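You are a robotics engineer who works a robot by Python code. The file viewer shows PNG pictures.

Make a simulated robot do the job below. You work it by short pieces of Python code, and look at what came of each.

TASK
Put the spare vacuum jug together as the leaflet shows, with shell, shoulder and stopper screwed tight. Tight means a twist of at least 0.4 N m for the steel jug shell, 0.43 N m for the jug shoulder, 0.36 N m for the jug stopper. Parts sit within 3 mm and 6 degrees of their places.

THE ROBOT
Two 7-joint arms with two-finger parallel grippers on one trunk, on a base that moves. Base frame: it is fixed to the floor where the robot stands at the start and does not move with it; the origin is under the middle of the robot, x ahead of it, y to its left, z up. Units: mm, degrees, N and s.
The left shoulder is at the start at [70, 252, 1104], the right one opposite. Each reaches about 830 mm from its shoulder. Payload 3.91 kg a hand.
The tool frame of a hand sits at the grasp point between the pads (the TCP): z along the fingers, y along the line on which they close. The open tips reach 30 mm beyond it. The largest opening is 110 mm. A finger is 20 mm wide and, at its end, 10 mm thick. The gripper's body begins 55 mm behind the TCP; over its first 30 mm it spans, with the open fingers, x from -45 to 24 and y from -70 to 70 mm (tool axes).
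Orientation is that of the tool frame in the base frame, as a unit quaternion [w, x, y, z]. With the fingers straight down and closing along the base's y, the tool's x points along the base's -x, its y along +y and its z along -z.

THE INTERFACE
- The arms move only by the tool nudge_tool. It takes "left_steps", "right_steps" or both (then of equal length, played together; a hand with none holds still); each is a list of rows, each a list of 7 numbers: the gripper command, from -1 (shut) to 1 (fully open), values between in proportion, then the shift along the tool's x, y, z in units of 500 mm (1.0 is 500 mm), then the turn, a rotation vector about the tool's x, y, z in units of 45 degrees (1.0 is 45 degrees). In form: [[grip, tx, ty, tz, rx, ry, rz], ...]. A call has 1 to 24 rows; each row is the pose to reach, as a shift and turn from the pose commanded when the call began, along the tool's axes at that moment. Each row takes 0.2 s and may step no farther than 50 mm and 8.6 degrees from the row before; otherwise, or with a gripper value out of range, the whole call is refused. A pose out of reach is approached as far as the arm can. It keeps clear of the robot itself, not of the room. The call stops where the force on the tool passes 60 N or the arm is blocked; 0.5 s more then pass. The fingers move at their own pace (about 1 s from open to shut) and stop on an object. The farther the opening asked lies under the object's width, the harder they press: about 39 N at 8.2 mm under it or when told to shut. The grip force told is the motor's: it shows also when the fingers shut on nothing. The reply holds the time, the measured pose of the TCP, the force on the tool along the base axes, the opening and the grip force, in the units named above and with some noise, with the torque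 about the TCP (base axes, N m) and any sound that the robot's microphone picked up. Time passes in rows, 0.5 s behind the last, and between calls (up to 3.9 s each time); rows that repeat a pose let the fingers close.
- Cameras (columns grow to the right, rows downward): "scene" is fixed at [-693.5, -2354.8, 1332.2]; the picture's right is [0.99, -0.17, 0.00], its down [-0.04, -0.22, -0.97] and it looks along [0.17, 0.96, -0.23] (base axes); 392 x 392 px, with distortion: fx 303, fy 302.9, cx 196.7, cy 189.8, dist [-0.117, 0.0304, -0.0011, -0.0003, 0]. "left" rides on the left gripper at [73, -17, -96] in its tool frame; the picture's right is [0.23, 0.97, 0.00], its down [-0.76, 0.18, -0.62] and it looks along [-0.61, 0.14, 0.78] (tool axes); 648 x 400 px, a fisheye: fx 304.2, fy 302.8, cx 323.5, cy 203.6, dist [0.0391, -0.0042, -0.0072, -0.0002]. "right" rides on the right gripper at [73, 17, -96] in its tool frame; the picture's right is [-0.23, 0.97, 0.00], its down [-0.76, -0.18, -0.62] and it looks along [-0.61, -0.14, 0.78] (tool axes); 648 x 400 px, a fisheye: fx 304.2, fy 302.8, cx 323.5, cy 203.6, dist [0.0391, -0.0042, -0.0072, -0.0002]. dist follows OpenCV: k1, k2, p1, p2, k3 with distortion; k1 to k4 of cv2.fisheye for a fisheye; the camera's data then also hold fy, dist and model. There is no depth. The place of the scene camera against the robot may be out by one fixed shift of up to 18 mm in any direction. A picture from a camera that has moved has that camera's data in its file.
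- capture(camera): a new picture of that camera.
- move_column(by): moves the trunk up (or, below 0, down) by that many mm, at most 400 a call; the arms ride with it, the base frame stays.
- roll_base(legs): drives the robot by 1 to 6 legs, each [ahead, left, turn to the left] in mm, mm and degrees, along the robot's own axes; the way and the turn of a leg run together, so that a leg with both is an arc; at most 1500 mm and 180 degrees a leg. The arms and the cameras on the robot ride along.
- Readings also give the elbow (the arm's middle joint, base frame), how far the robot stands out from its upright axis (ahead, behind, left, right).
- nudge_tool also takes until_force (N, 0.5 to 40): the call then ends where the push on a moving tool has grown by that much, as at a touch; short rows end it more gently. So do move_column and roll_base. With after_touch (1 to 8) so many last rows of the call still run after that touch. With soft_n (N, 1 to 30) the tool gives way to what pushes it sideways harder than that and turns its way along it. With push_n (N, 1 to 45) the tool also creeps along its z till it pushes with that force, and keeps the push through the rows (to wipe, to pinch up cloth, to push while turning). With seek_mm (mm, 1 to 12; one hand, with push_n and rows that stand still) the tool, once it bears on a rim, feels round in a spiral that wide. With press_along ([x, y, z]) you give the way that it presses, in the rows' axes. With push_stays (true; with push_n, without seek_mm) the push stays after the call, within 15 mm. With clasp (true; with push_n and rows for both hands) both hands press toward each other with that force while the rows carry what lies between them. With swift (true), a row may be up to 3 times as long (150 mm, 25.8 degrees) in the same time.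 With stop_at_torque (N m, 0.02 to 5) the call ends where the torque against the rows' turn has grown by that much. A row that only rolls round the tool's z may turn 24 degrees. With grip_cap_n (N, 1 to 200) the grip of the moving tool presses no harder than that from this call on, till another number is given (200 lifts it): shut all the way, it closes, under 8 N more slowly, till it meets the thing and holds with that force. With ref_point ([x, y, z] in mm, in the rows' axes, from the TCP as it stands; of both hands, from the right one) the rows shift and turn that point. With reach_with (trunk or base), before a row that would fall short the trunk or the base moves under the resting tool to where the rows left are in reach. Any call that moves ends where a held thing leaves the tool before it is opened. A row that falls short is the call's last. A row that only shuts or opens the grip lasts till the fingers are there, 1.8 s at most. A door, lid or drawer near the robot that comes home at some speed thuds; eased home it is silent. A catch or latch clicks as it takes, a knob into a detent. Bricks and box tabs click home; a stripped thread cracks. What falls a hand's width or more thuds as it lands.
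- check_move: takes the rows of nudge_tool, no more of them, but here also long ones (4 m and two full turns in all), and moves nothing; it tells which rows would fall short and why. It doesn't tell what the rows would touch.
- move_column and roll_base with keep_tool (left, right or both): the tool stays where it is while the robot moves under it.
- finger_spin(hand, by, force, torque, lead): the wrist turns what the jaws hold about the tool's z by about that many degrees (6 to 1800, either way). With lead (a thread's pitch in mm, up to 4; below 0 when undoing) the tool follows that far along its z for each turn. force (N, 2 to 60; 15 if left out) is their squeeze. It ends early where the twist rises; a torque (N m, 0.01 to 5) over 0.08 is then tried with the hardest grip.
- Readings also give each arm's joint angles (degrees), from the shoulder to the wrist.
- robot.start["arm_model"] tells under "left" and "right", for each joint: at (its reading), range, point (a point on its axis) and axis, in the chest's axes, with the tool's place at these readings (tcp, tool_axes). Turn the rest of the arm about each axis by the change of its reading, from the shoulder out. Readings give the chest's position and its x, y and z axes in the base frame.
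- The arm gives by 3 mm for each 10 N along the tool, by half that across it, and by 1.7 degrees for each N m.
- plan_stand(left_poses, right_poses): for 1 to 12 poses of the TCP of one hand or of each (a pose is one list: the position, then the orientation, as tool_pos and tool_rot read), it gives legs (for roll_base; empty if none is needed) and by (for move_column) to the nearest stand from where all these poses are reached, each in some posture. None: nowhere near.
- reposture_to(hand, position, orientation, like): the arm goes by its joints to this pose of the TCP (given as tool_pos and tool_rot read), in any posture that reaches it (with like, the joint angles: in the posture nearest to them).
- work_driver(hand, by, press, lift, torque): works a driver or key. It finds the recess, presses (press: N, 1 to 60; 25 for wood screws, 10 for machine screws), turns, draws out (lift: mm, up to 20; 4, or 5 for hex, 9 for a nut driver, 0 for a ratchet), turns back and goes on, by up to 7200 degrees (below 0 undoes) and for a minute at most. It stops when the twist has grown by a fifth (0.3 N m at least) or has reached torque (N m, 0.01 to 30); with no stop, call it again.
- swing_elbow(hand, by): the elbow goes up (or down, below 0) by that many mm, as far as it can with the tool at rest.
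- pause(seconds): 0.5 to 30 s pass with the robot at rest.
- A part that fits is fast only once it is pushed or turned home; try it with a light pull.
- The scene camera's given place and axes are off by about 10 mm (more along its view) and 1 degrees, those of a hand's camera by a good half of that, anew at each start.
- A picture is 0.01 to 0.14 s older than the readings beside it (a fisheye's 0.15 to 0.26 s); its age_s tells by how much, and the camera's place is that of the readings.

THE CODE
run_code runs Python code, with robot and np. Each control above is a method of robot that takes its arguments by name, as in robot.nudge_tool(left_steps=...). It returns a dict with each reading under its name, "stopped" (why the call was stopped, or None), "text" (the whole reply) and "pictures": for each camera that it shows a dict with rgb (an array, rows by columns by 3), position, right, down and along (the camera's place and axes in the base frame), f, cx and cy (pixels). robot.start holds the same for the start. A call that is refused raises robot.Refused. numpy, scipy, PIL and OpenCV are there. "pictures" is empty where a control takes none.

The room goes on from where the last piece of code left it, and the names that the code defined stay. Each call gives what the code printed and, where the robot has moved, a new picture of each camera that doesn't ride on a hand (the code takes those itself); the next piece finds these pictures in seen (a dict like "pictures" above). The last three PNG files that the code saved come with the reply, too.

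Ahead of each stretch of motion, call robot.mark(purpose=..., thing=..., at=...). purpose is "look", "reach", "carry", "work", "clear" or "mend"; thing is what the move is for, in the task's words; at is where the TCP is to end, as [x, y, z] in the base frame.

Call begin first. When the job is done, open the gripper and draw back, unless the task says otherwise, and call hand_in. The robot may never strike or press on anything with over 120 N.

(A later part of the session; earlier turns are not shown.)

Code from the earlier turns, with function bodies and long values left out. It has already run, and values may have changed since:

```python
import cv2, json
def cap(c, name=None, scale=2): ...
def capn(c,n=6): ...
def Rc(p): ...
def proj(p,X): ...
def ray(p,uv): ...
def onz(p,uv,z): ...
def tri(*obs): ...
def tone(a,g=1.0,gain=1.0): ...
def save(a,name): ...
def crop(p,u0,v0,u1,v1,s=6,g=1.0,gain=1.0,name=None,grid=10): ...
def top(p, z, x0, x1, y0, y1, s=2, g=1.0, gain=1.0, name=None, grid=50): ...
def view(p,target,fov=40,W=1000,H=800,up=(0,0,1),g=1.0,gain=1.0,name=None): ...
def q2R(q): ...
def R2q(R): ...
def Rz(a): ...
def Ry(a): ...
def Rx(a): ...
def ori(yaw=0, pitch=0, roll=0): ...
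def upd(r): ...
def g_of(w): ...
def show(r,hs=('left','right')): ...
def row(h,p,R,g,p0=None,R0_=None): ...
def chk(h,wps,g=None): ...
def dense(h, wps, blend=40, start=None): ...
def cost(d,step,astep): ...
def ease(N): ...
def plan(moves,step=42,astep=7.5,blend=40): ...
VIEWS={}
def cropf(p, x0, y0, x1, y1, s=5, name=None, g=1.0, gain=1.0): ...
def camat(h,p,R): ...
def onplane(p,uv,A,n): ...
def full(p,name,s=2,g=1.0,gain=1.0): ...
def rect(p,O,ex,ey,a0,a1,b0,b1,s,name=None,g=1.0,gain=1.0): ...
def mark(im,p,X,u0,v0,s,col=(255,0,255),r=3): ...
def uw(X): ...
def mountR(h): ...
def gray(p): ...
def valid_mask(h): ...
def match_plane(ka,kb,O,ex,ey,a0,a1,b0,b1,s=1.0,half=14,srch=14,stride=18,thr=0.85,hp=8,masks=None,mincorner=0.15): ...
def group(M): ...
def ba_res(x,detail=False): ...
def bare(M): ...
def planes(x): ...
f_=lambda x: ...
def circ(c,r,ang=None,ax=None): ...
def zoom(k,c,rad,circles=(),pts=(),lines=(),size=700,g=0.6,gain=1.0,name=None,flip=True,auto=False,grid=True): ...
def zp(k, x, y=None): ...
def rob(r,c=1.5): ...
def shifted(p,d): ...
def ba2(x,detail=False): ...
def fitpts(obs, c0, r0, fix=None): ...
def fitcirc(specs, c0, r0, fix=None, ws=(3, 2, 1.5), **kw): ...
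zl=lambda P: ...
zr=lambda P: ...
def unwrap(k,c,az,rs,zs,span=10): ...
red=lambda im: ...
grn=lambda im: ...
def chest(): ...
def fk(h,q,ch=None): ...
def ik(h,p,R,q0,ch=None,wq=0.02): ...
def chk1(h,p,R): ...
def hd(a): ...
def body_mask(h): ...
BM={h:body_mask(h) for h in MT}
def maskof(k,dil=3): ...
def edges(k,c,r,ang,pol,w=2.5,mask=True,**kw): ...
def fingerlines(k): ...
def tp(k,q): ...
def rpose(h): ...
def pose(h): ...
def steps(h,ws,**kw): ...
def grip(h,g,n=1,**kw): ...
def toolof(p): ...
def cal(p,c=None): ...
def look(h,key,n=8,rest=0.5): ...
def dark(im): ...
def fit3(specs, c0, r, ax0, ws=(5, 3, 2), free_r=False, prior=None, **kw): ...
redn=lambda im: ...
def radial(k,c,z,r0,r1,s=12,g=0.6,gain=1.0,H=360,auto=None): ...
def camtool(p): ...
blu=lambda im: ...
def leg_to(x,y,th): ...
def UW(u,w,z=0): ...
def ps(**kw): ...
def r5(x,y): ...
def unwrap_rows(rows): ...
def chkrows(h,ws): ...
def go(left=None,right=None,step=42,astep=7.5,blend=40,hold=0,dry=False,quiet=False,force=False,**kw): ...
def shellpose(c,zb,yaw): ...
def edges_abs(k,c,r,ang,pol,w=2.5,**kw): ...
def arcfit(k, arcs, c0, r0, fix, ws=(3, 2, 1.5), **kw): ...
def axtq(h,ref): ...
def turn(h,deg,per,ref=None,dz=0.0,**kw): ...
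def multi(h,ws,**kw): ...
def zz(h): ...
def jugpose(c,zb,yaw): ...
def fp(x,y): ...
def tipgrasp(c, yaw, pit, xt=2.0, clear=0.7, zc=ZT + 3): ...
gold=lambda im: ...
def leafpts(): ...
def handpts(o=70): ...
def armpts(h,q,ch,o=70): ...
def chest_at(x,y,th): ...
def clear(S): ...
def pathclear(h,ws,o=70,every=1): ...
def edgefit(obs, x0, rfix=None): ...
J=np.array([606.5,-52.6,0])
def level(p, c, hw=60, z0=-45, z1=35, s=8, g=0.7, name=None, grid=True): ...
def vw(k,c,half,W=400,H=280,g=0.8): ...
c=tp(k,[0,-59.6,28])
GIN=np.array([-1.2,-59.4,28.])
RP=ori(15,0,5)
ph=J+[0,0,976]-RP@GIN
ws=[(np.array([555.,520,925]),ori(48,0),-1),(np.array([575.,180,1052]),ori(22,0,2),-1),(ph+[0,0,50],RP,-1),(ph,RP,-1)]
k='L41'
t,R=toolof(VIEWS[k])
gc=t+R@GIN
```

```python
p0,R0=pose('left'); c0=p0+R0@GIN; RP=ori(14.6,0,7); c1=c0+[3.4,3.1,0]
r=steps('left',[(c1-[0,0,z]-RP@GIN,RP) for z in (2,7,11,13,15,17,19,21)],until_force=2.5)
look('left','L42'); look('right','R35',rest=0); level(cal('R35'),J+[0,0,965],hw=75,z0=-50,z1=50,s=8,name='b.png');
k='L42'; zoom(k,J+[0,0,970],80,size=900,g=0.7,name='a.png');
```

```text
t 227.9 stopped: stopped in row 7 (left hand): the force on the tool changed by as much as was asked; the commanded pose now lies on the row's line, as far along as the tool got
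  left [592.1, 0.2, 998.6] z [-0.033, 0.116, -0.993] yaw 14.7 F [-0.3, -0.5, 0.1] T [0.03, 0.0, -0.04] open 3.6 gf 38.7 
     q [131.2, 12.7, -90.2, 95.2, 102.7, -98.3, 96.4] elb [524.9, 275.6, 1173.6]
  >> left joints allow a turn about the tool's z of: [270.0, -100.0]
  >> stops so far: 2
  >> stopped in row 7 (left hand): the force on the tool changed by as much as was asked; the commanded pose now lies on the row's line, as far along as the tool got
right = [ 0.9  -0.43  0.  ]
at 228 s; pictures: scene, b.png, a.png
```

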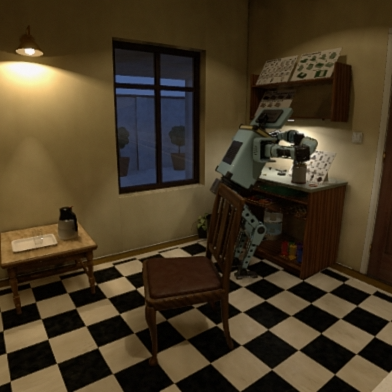

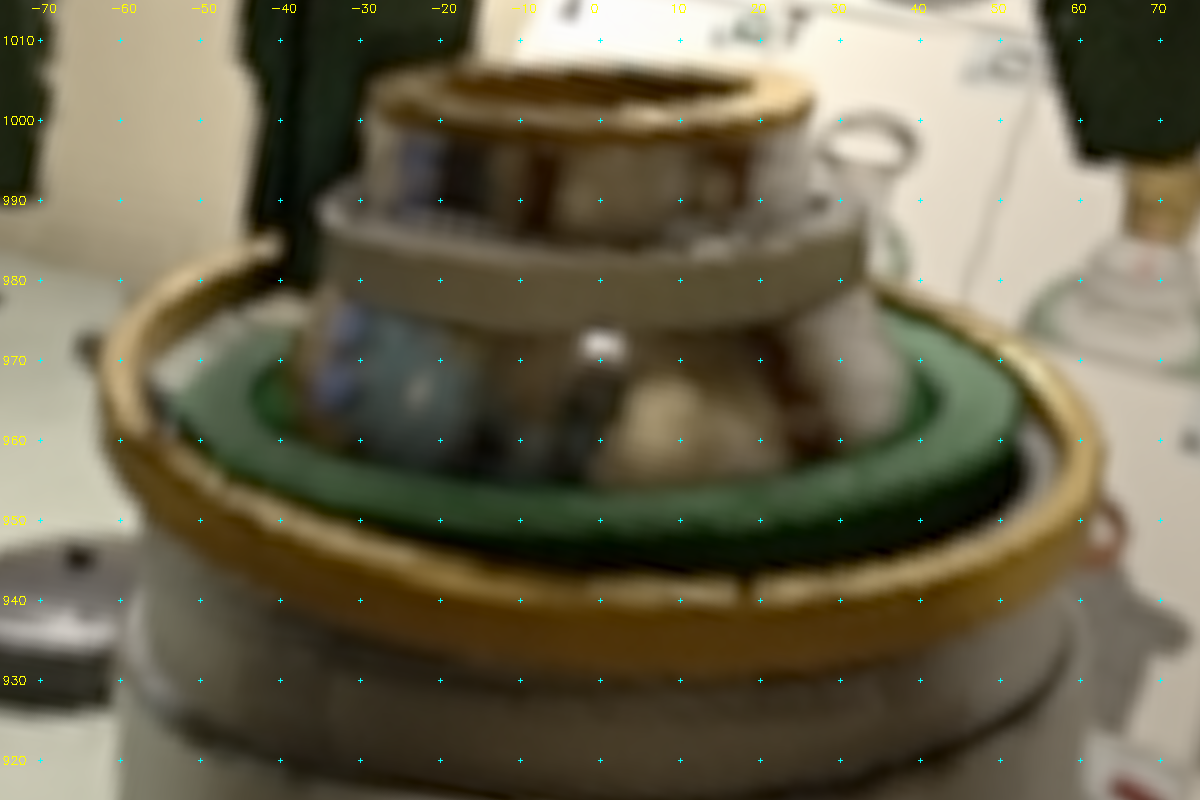

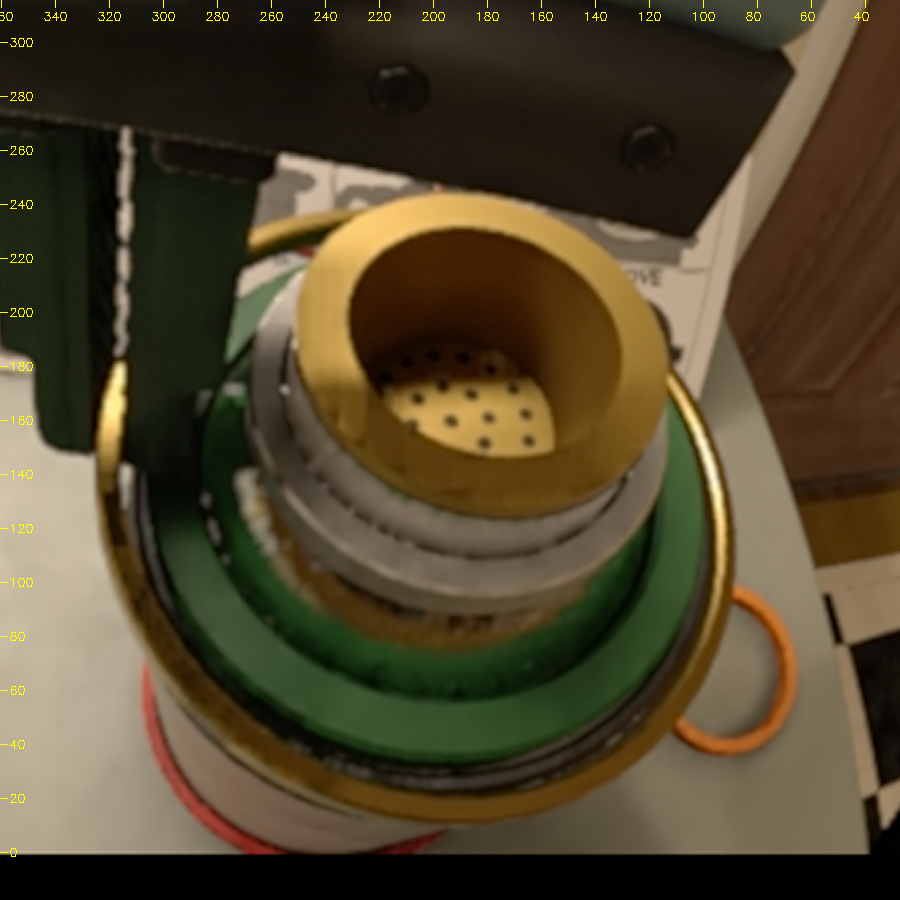

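```python
robot.mark(purpose='clear',thing='brass trim ring',at=[585.,15.,1050.])
r=grip('left',g_of(10))
look('left','L43'); look('right','R36',rest=0); level(cal('R36'),J+[0,0,955],hw=75,z0=-50,z1=50,s=8,name='b.png');
k='L43'; zoom(k,J+[0,0,970],80,size=900,g=0.7,name='a.png');
```

```text
t 228.9 stopped: None
  left [592.2, 0.3, 999.0] z [-0.033, 0.116, -0.993] yaw 14.7 F [-0.5, 0.5, 1.5] T [0.02, 0.0, -0.06] open 9.2 gf 0.1 
     q [131.3, 12.7, -90.2, 95.2, 102.7, -98.3, 96.4] elb [524.9, 275.6, 1173.6]
  >> left joints allow a turn about the tool's z of: [270.0, -100.0]
  >> stops so far: 2
right = [ 0.9  -0.43  0.  ]
at 229 s; pictures: scene, b.png, a.png
```

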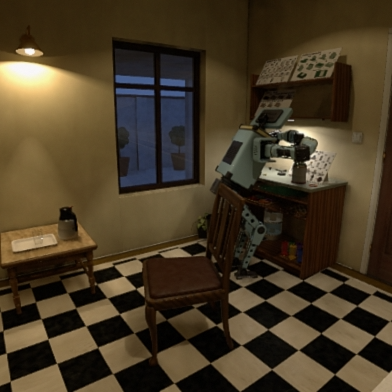

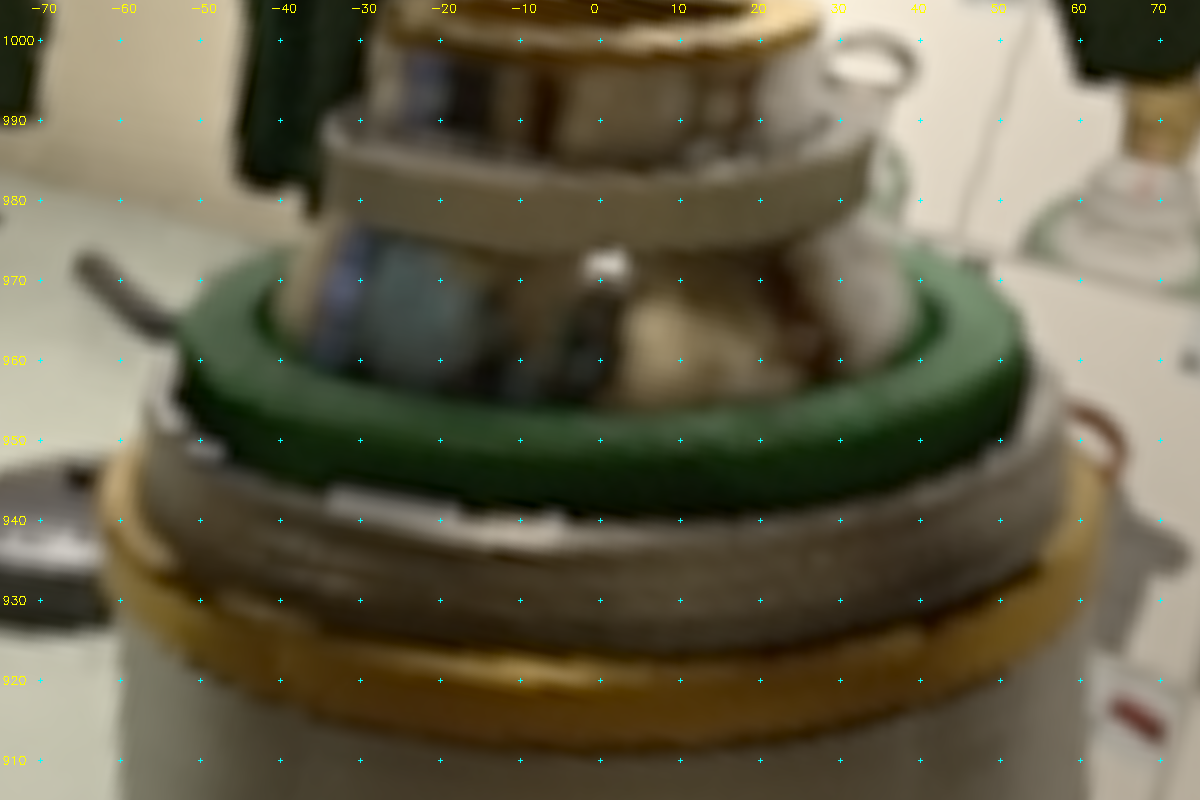

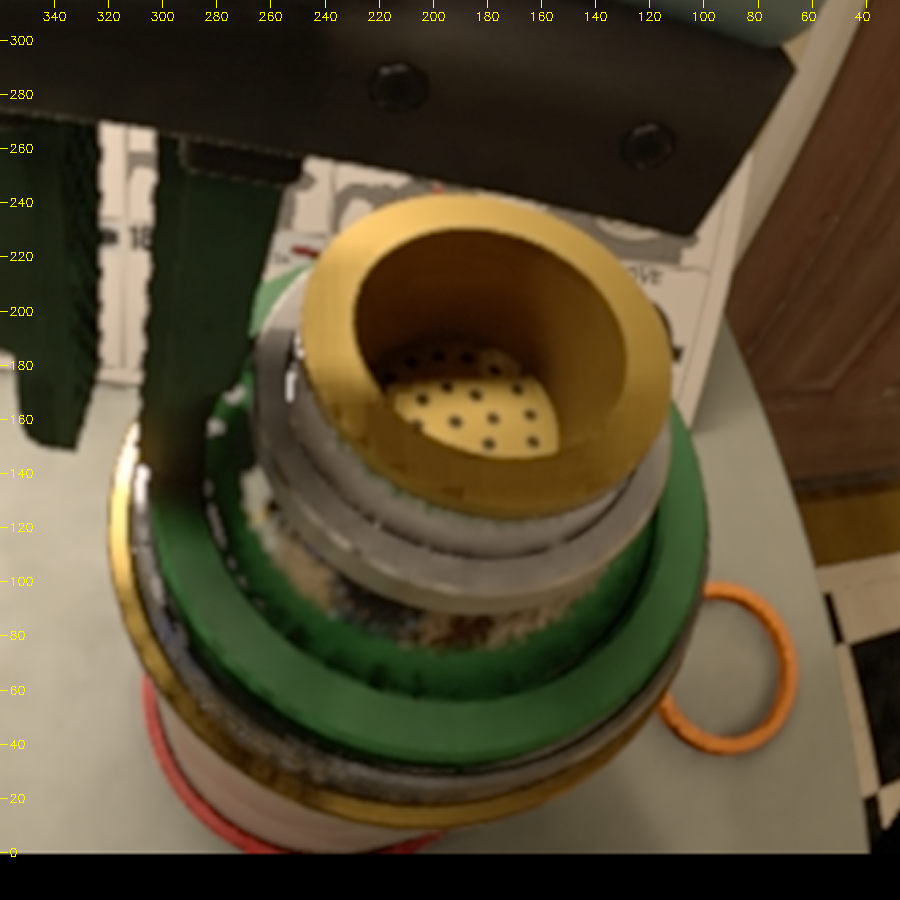

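```python
SH=np.array([388,400,860.])
L=[]
for k in VIEWS:
    if k[0]=='S': continue
    try: q=cal(k)
    except Exception as e: continue
    uv=proj(q,SH)
    if 20<uv[0]<630 and 20<uv[1]<380 and BM[q['hand']][int(uv[1]),int(uv[0])]: L.append((round(np.linalg.norm(q['position']-SH)),k,q['position'].round()))
L.sort(key=lambda x:x[0]); print(L[:14])
ims=[]
for d,k,_ in L[:6]:
    im=vw(k,SH,85,W=520,H=460,g=0.5)['rgb'].copy(); cv2.putText(im,k,(5,20),0,0.6,(0,255,255),1); ims.append(im)
save(np.vstack([np.hstack(ims[:3]),np.hstack(ims[3:])]),'a.png')
```

```text
[(273, 'L12', array([ 438.,  317., 1115.])), (285, 'L22', array([ 579.,  412., 1071.])), (289, 'L18', array([ 583.,  407., 1073.])), (295, 'L17', array([ 582.,  406., 1083.])), (307, 'L21', array([ 581.,  408., 1099.])), (309, 'L0b', array([ 288.,  462., 1146.])), (311, 'L16', array([ 586.,  401., 1099.])), (320, 'L24', array([ 628.,  435., 1069.])), (405, 'L38', array([ 522.,  104., 1101.])), (433, 'R0', array([ 286.,   88., 1143.])), (488, 'L36', array([ 496.,   10., 1133.])), (488, 'L37', array([ 496.,   10., 1133.])), (520, 'L42', array([ 527.,  -44., 1092.])), (520, 'L43', array([ 527.,  -43., 1093.]))]
at 229 s; pictures: a.png
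```

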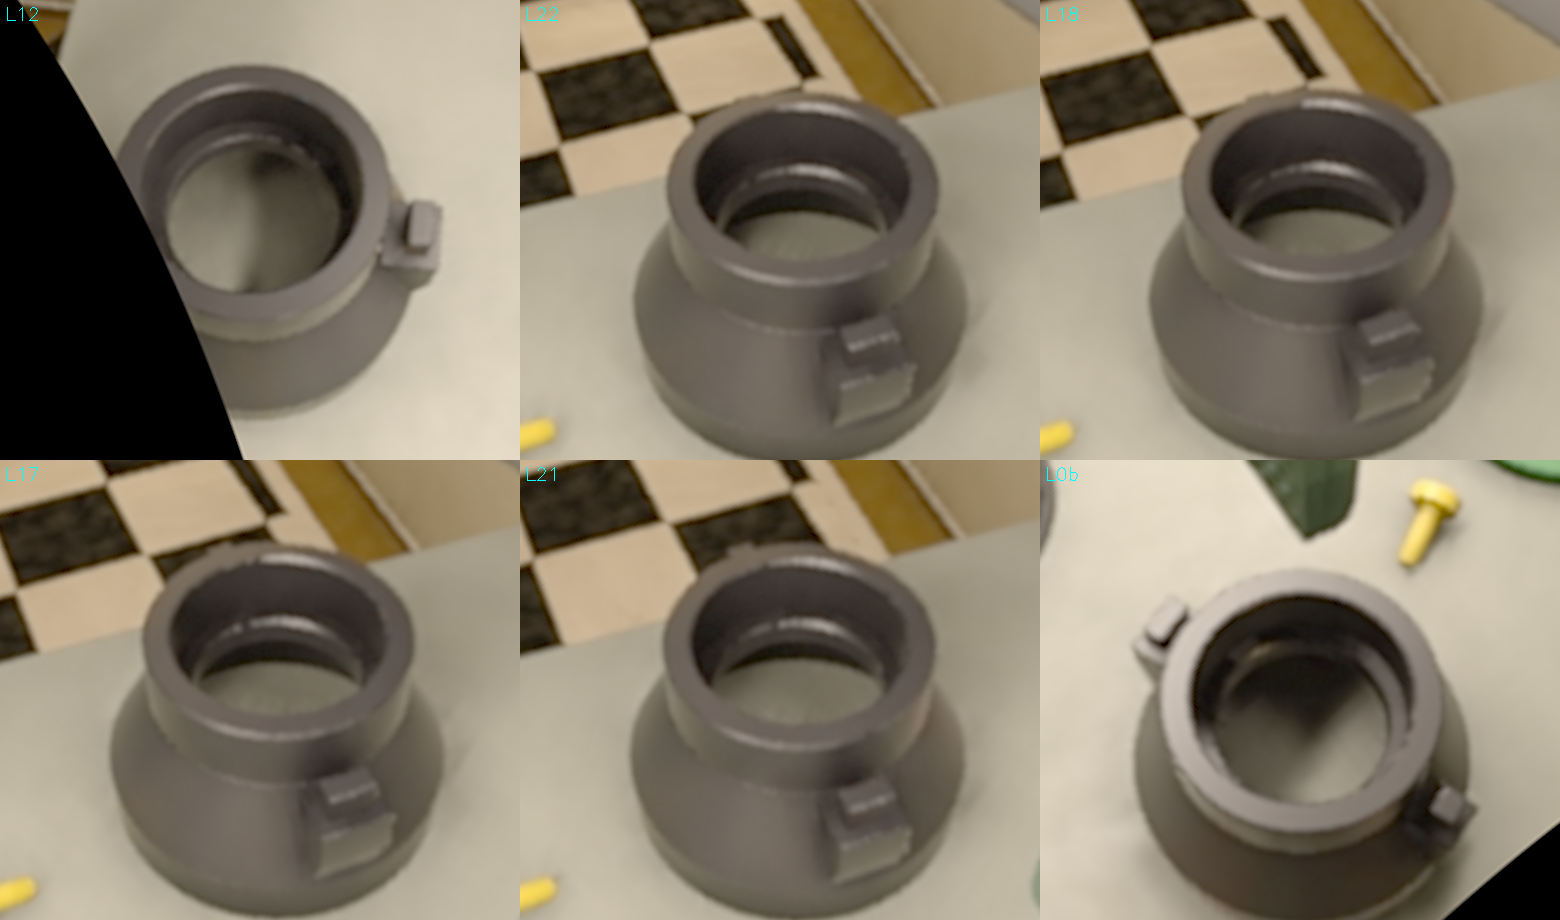

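```python
V={k:vw(k,SH,85,W=520,H=460,g=0.5) for k in ['L12','L22','L0b','L21']}
X,e=tri((V['L12'],(423,222)),(V['L22'],(347,330)),(V['L0b'],(128,158))); print('wide peg top',X,e); WP=X
x=fitpts([(V['L12'],[(255,65),(388,195),(300,310),(150,110)]),(V['L22'],[(283,93),(147,185),(420,190),(285,280)]),(V['L0b'],[(263,109),(122,235),(402,240),(262,372)])],[388,400,895],42); print('neck outer',x)
x2=fitpts([(V['L12'],[(255,90),(362,190),(250,293)]),(V['L22'],[(283,110),(175,183),(390,185),(283,260)]),(V['L0b'],[(263,137),(150,235),(372,240),(262,343)])],[388,400,895],33); print('neck inner',x2)
print('lug dir',np.degrees(np.arctan2(*(WP-x[0][:3])[[1,0]])),np.hypot(*(WP-x[0][:3])[:2]))
print('sq peg',onz(V['L0b'],(406,341),WP[2]))
c=x[0][:3]
a=level(cal('R33'),[c[0],c[1],850],hw=80,z0=-60,z1=60,s=6,g=0.5); b=level(cal('R30'),[c[0],c[1],850],hw=80,z0=-60,z1=60,s=6,g=0.5)
save(a,'a.png')
level(cal('L38'),[c[0],c[1],850],hw=80,z0=-100,z1=80,s=6,g=0.5,name='b.png');
```

```text
wide peg top [431.37 426.59 866.83] [1.16, 1.08, 1.86]
neck outer (array([381.18, 405.68, 877.76,  42.61]), 0.8450424631886513)
neck inner (array([381.05, 405.43, 876.84,  34.16]), 0.46456480823054846)
lug dir 22.613194511956124 54.37673703950185
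sq peg [331.21 382.73 866.83]
right = [ 0.99  0.14 -0.  ]
right = [ 0.92  0.39 -0.  ]
right = [ 0.91  0.42 -0.  ]
at 229 s; pictures: a.png, b.png
```

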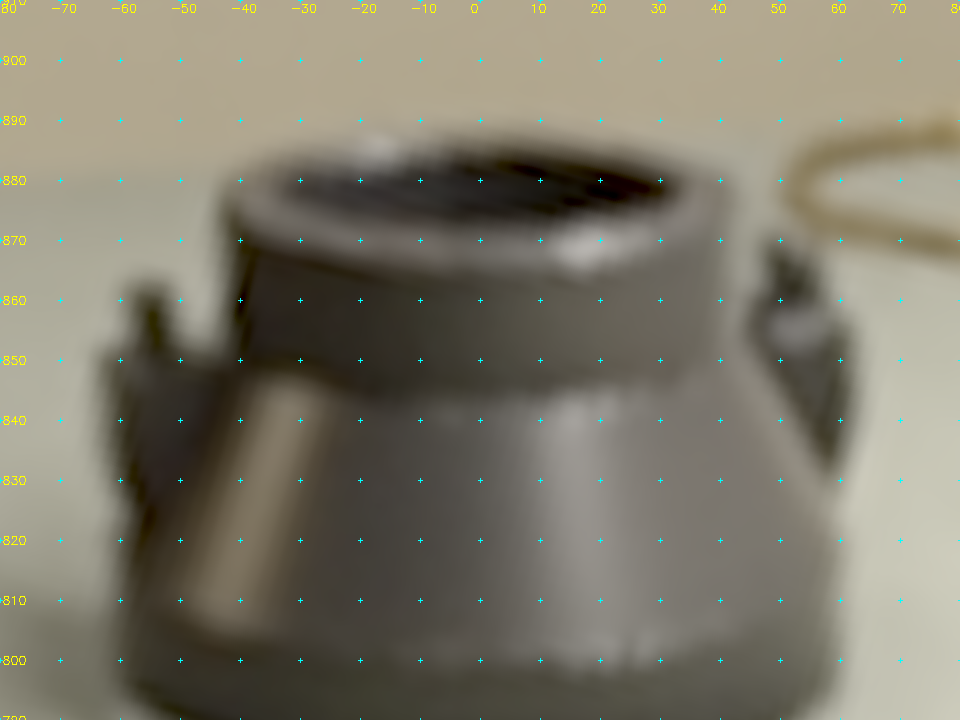

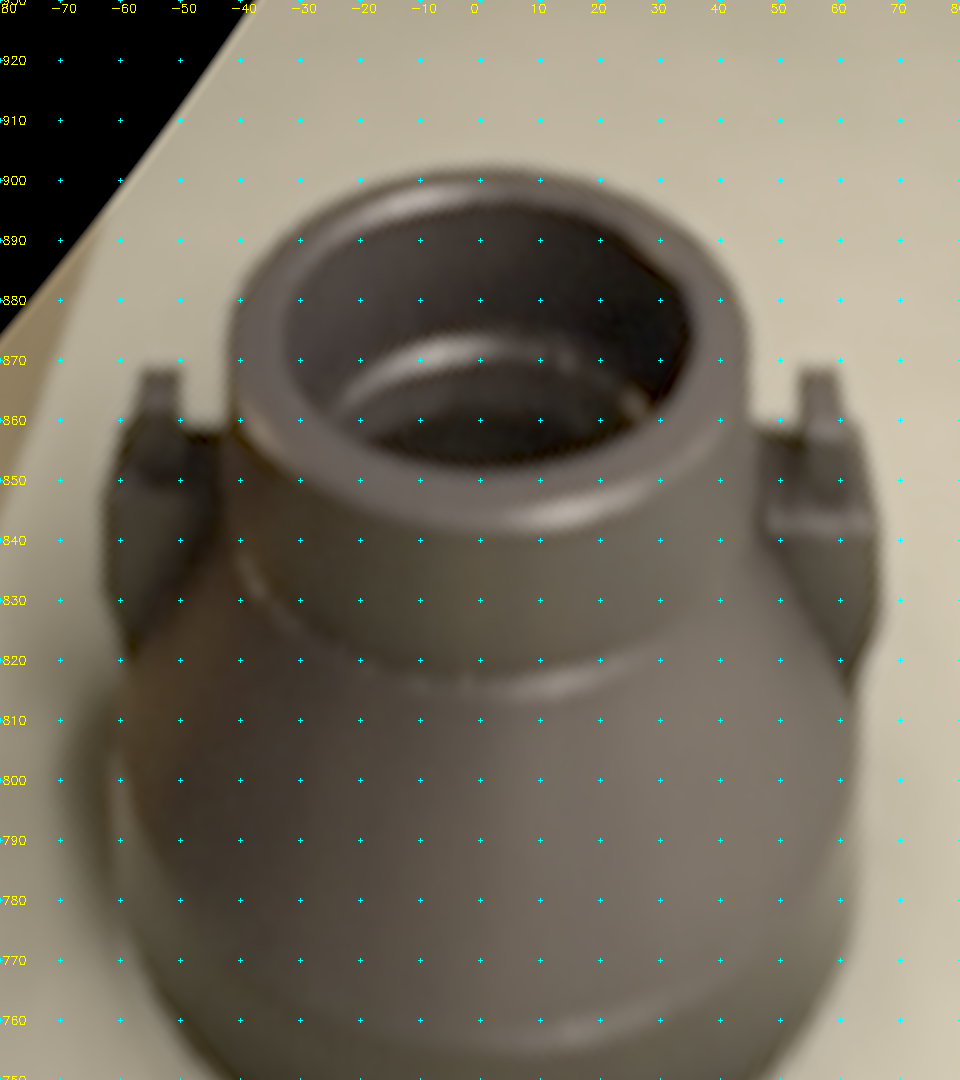

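```python
SH=np.array([381.1,405.5,877.5]); RSH=ori(22.6,0); gp=SH+[0,0,9.5]
p0,R0=pose('left')
ws=[(p0+[-5,20,12],R0,g_of(10)),(np.array([555.,130,1000]),ori(17,0,2),g_of(60)),(np.array([430.,350,945]),RSH,g_of(100)),(gp+[0,0,36],RSH,g_of(100))]
back=[(gp,RSH),(gp+[0,0,25],RSH),(np.array([500.,300,960]),ori(35,0)),(np.array([590.,120,1100]),ori(65,0)),(J+[0,0,1102],ori(78,0)),(J+[0,0,1047],ori(78,0))]
print(chkrows('left',ws+back))
print(chkrows('left',ws+back+[(J+[0,0,1045],ori(a,0)) for a in (-10,-100,-180,-250)]))
pathclear('left',ws+[(gp,RSH,0.8)],every=2)
```

```text
every row is in reach
every row is in reach
[ 588.   18. 1008.] [188. 349. 177.  -5.] [132.  16. -90.  98. 104. -99.  96.] 0.0
[ 566.   94. 1004.] [187. 349. 173.  51.] [131.  31. -88. 112. 103. -97.  97.] 0.0
[534. 166. 991.] [190. 367. 161. 111.] [130.  47. -88. 125. 102. -95.  95.] 0.0
[496. 234. 974.] [198. 404. 144. 179.] [129.  63. -89. 135. 100. -95.  91.] 0.0
[457. 303. 957.] [222. 424. 127. 255.] [128.  80. -90. 141.  98. -95.  82.] 0.0
[414. 368. 938.] [266. 440. 109. 331.] [127.  98. -92. 143.  95. -94.  67.] 2.8
[381. 406. 901.] [297. 458.  71. 380.] [125. 110. -98. 143.  88. -90.  55.] 4.5
[381. 406. 887.] [293. 459.  57. 380.] [ 124.  110. -101.  143.   85.  -88.   55.] 3.7
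at 229 s; pictures: scene
```

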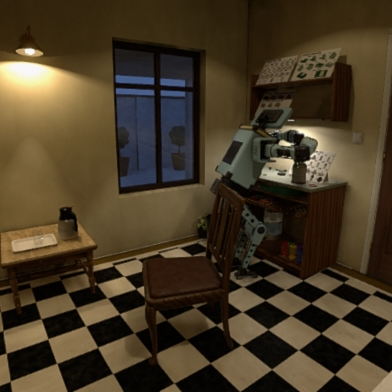

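```python
ws=[(p0+[-5,20,12],R0,g_of(10)),(np.array([565.,130,1000]),ori(17,0,2),g_of(55)),(np.array([480.,370,945]),RSH,g_of(100)),(gp+[0,0,32],RSH,g_of(100))]
robot.mark(purpose='reach',thing='jug shoulder',at=gp.tolist())
r=go(left=ws,blend=40)
look('left','L44'); look('right','R37',rest=0); full(cal('L44'),'a.png',g=0.6); level(cal('R37'),J+[0,0,955],hw=75,z0=-50,z1=55,s=8,name='b.png');
```

```text
t 232.7 stopped: None
  left [383.6, 408.2, 921.0] z [0.002, -0.002, -1.0] yaw 22.5 F [0.3, -0.4, 0.1] T [-0.04, 0.01, -0.01] open 100.2 gf 0.0 
     q [124.0, 110.2, -92.2, 143.9, 90.7, -92.4, 55.0] elb [110.3, 549.9, 1094.6]
  >> left joints allow a turn about the tool's z of: [220.0, -110.0]
  >> stops so far: 2
right = [ 0.9  -0.43  0.  ]
at 233 s; pictures: scene, a.png, b.png
```

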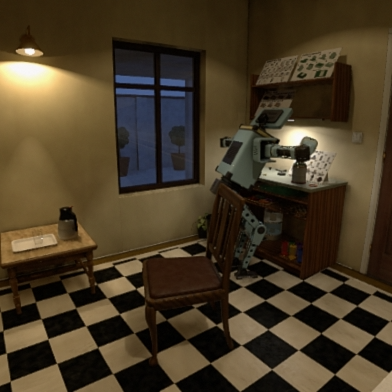

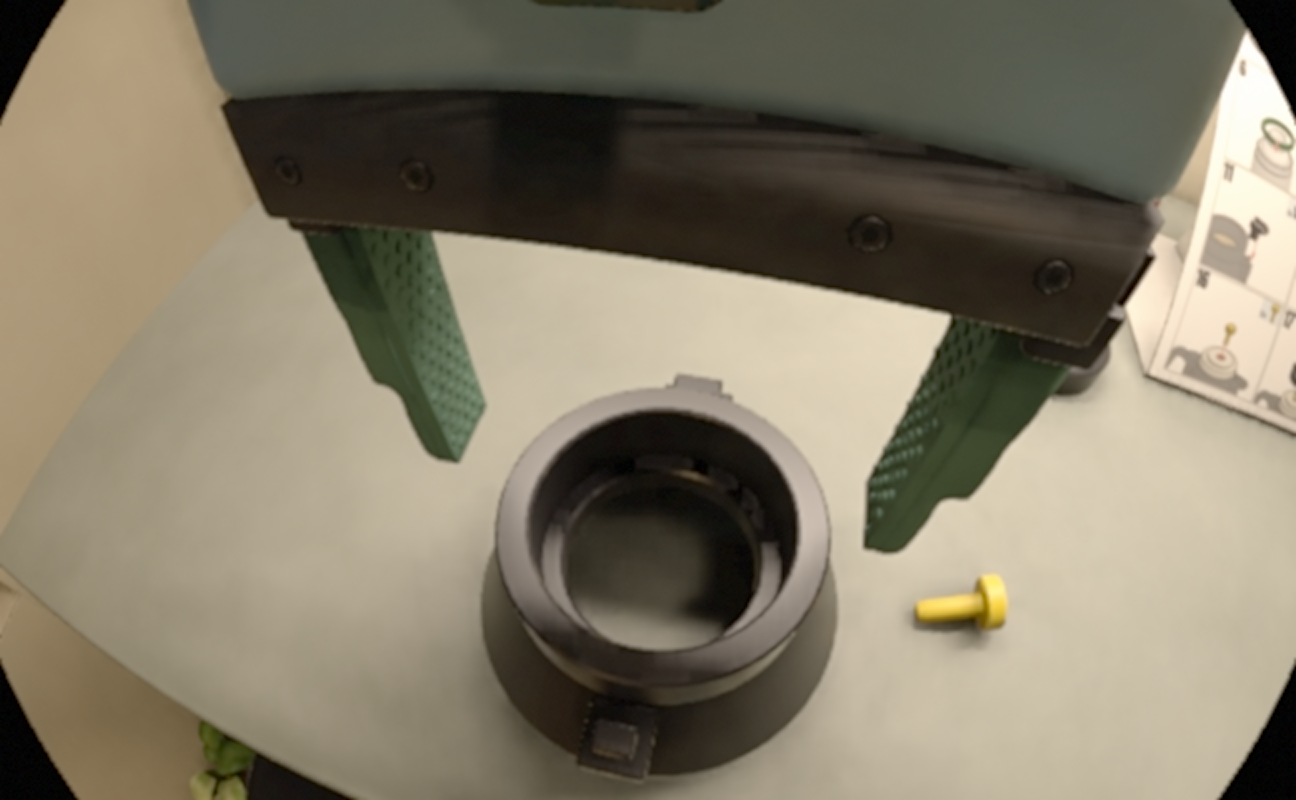

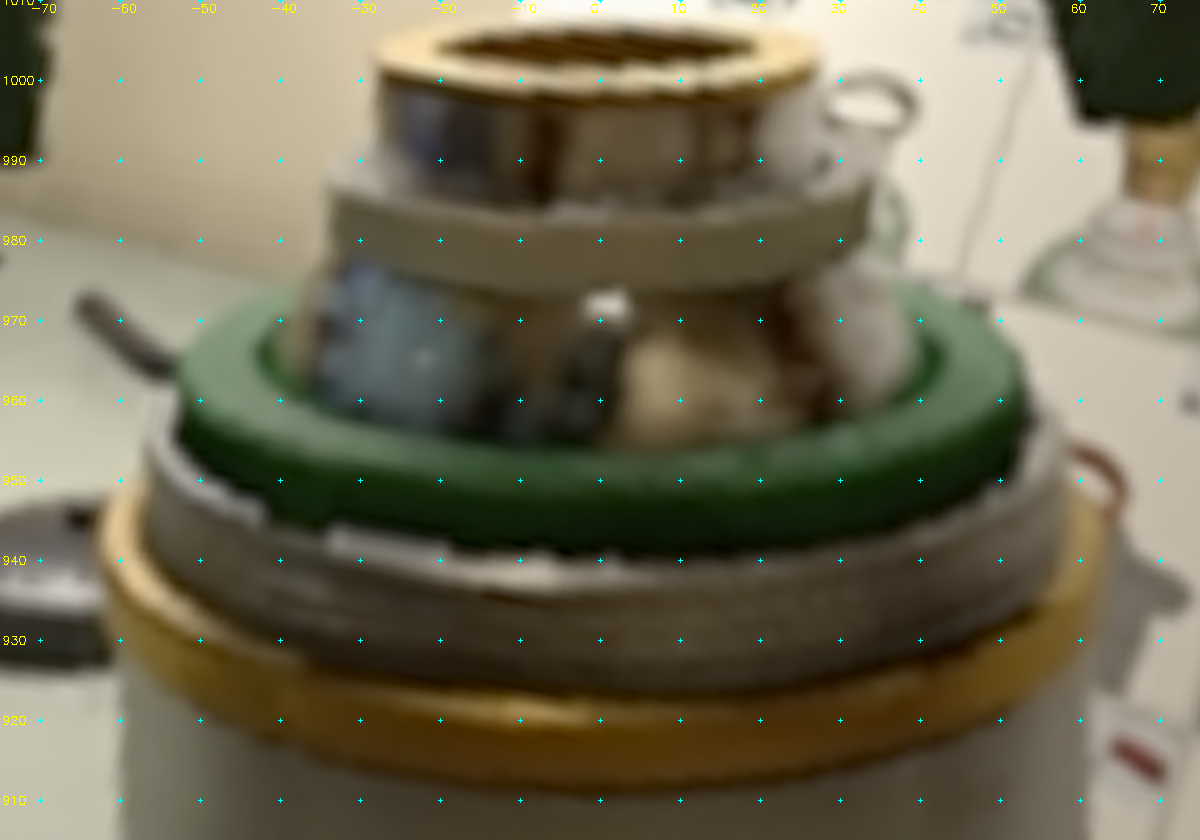

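```python
k='L44'; top(cal(k),877,315,450,340,475,s=7,g=0.5,grid=10,name='a.png')
x=fitcirc([(k,(-100,100),1)],SH,42.5,fix={'r':42.5,'z':876.5})
print(toolof(VIEWS[k])[0])
```

```text
circle [382.33 405.98 876.5   42.5 ] res 0.36 n [40]
[383.9 408.2 921.1]
at 233 s; pictures: a.png
```

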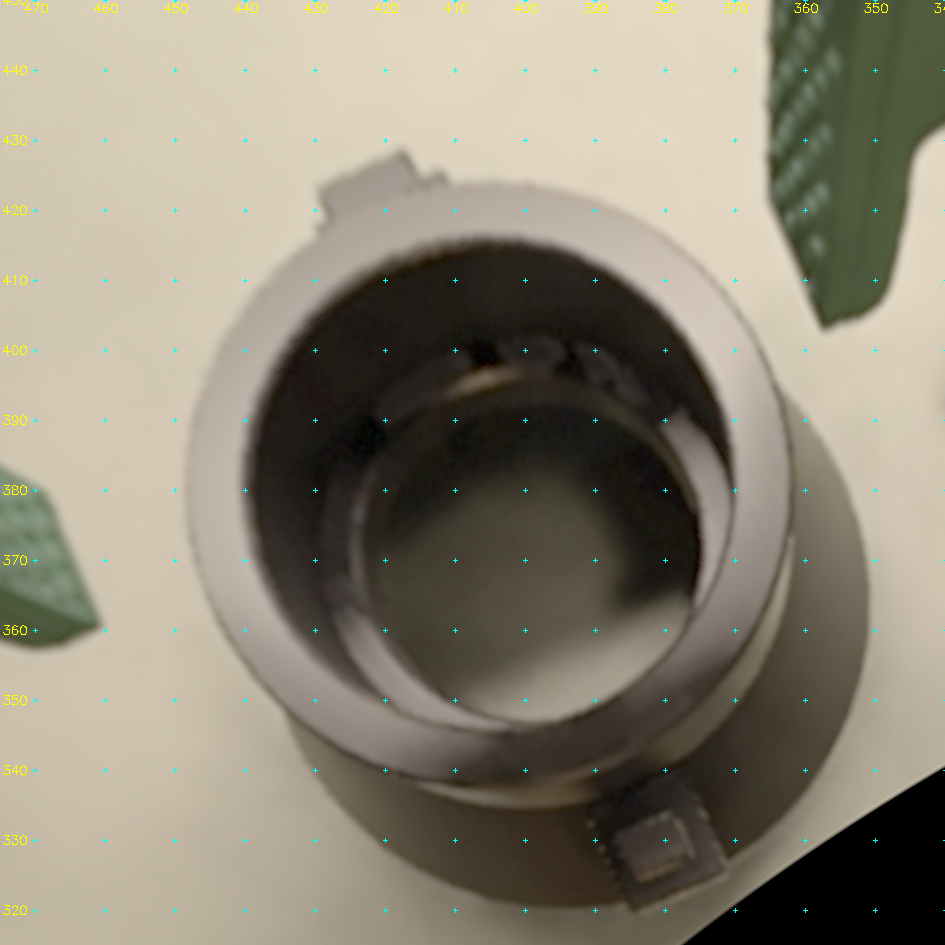

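```python
gp=np.array([381.,405.2,887.])
r=steps('left',[(gp+[0.8,0.8,24],RSH),(gp+[0,0,10],RSH),(gp+[0,0,3],RSH),(gp,RSH)])
look('left','L45'); top(cal('L45'),877,315,450,340,475,s=7,g=0.5,grid=10,name='a.png'); print(toolof(VIEWS['L45'])[0])
```

```text
t 233.6 stopped: None
  left [383.5, 408.1, 919.1] z [0.0, 0.0, -1.0] yaw 22.5 F [-0.9, -0.1, -0.5] T [0.0, -0.01, -0.02] open 100.2 gf 0.1 
     q [123.7, 110.1, -92.5, 143.8, 90.4, -92.1, 55.1] elb [110.1, 547.6, 1095.7]
  >> left hand out of reach, approached as far as the arm can: row 1 (row 1: joint 4 at its end (1 is at the shoulder); short by 9.0 mm and 0.0 degrees)
  >> left joints allow a turn about the tool's z of: [220.0, -110.0]
  >> stops so far: 2
[383.5 408.  919.2]
at 234 s; pictures: scene, a.png
```

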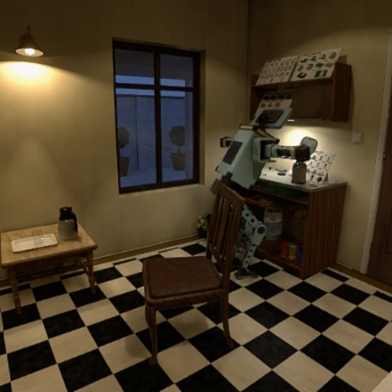

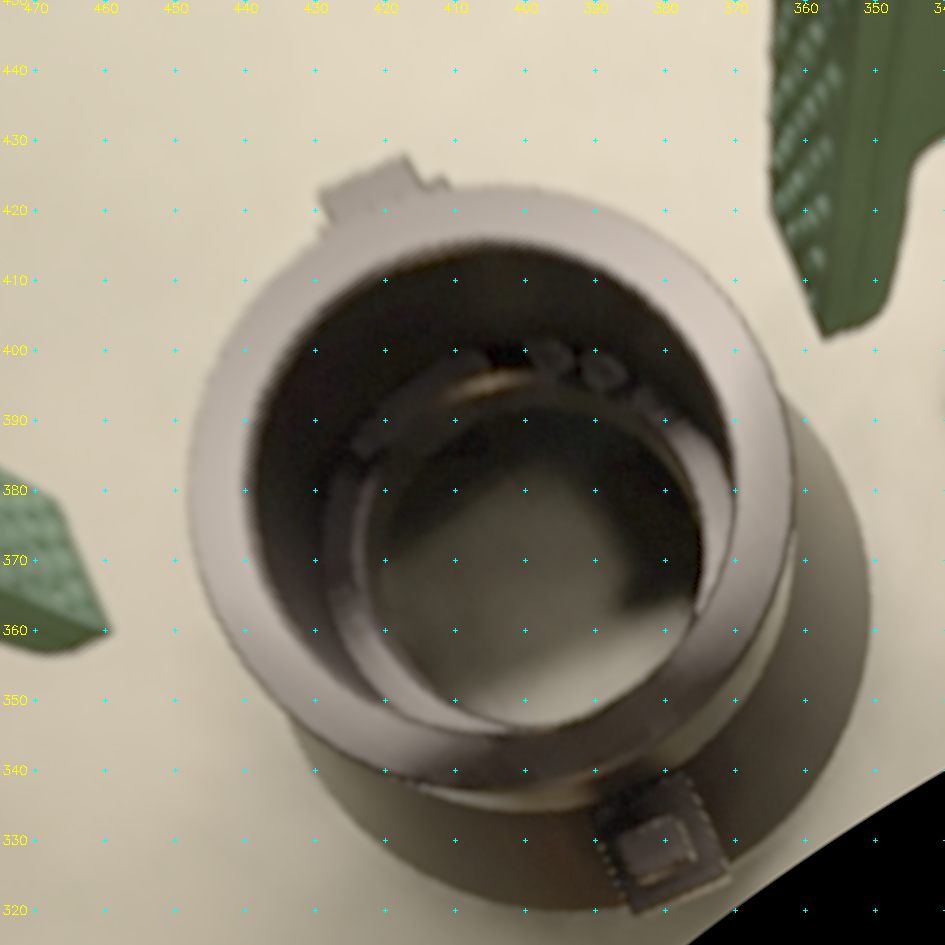

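```python
c=np.array([381.,405.2,0]); y=RSH[:,1]
for lat in (2,3.5,5):
    e=c+lat*y+[0,0,887]
    ws=[(np.array([383.6,408.6,910.]),RSH),(np.array([382.8,408.8,898.]),RSH),((e+[383,409,895])/2,RSH),(e,RSH)]
    print(lat,chkrows('left',ws))
```

```text
2 every row is in reach
3.5 every row is in reach
5 every row is in reach
at 234 s; pictures: scene
```

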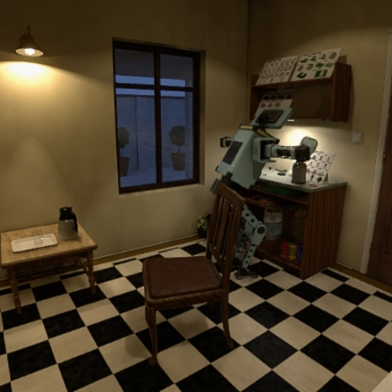

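```python
e=c+4.6*y+[0,0,887]+0.5*hd(22.6)
ws=[(np.array([383.6,409.2,910.]),RSH),(np.array([382.6,409.6,899.]),RSH),(np.array([380.8,409.8,890.]),RSH),(e,RSH)]
r=steps('left',ws)
look('left','L46'); top(cal('L46'),877,315,450,340,475,s=7,g=0.5,grid=10,name='a.png'); print(toolof(VIEWS['L46'])[0])
```

```text
t 235.3 stopped: None
  left [378.2, 409.2, 883.9] z [-0.007, 0.003, -1.0] yaw 22.3 F [1.0, 0.8, 0.3] T [-0.02, 0.03, 0.02] open 100.2 gf 0.3 
     q [119.6, 110.6, -97.4, 143.8, 84.3, -86.1, 54.7] elb [105.3, 546.7, 1100.7]
  >> left joints allow a turn about the tool's z of: [220.0, -110.0]
  >> stops so far: 2
[378.2 409.2 883.9]
at 236 s; pictures: scene, a.png
```

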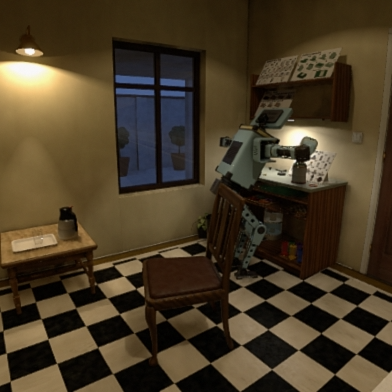

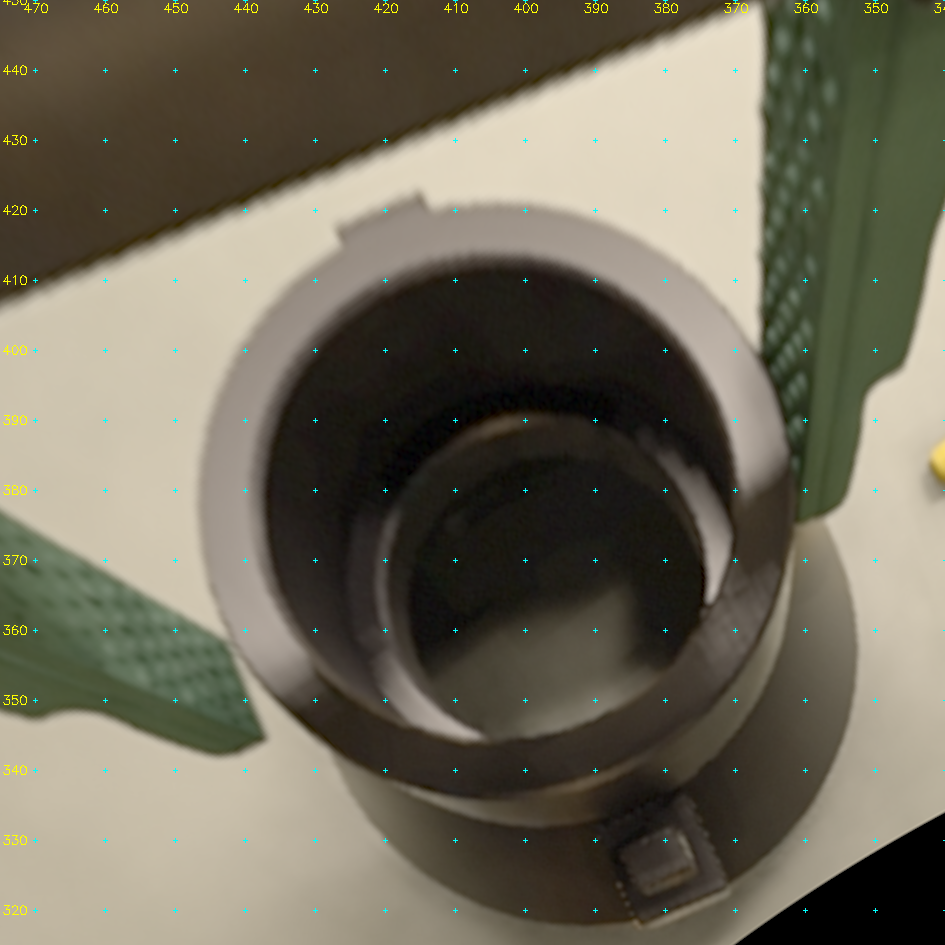

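```python
p0,R0=pose('left'); p1=p0+[0.2,0.8,2.5]
r=steps('left',[(p1,RSH,g_of(92))]+[(p1,RSH,-1)]*3)
```

```text
t 237.3 stopped: None
  left [378.9, 411.2, 887.9] z [0.004, 0.001, -1.0] yaw 23.1 F [-0.5, 0.2, 0.1] T [0.0, 0.02, -0.01] open 87.6 gf 38.5 
     q [119.7, 111.2, -96.9, 143.9, 84.5, -86.0, 54.9] elb [104.6, 551.1, 1100.4]
  >> left joints allow a turn about the tool's z of: [220.0, -110.0]
  >> stops so far: 2
at 237 s; pictures: scene
```

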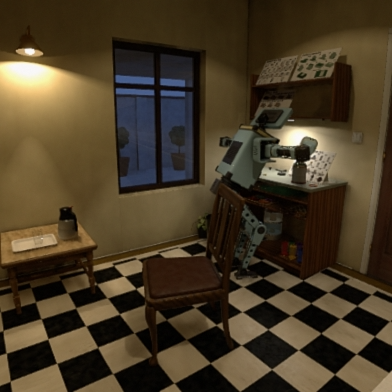

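```python
look('left','L47'); look('right','R38',rest=0); full(cal('L47'),'a.png',g=0.5); t,R=toolof(VIEWS['L47']); print(t)
top(cal('L47'),876,315,450,340,475,s=7,g=0.5,grid=10,name='b.png')
level(cal('R38'),[t[0],t[1],860],hw=80,z0=-70,z1=60,s=6,g=0.5,name='c.png');
```

```text
[378.9 411.2 887.9]
right = [ 0.99  0.14 -0.  ]
at 238 s; pictures: scene, a.png, b.png, c.png
```

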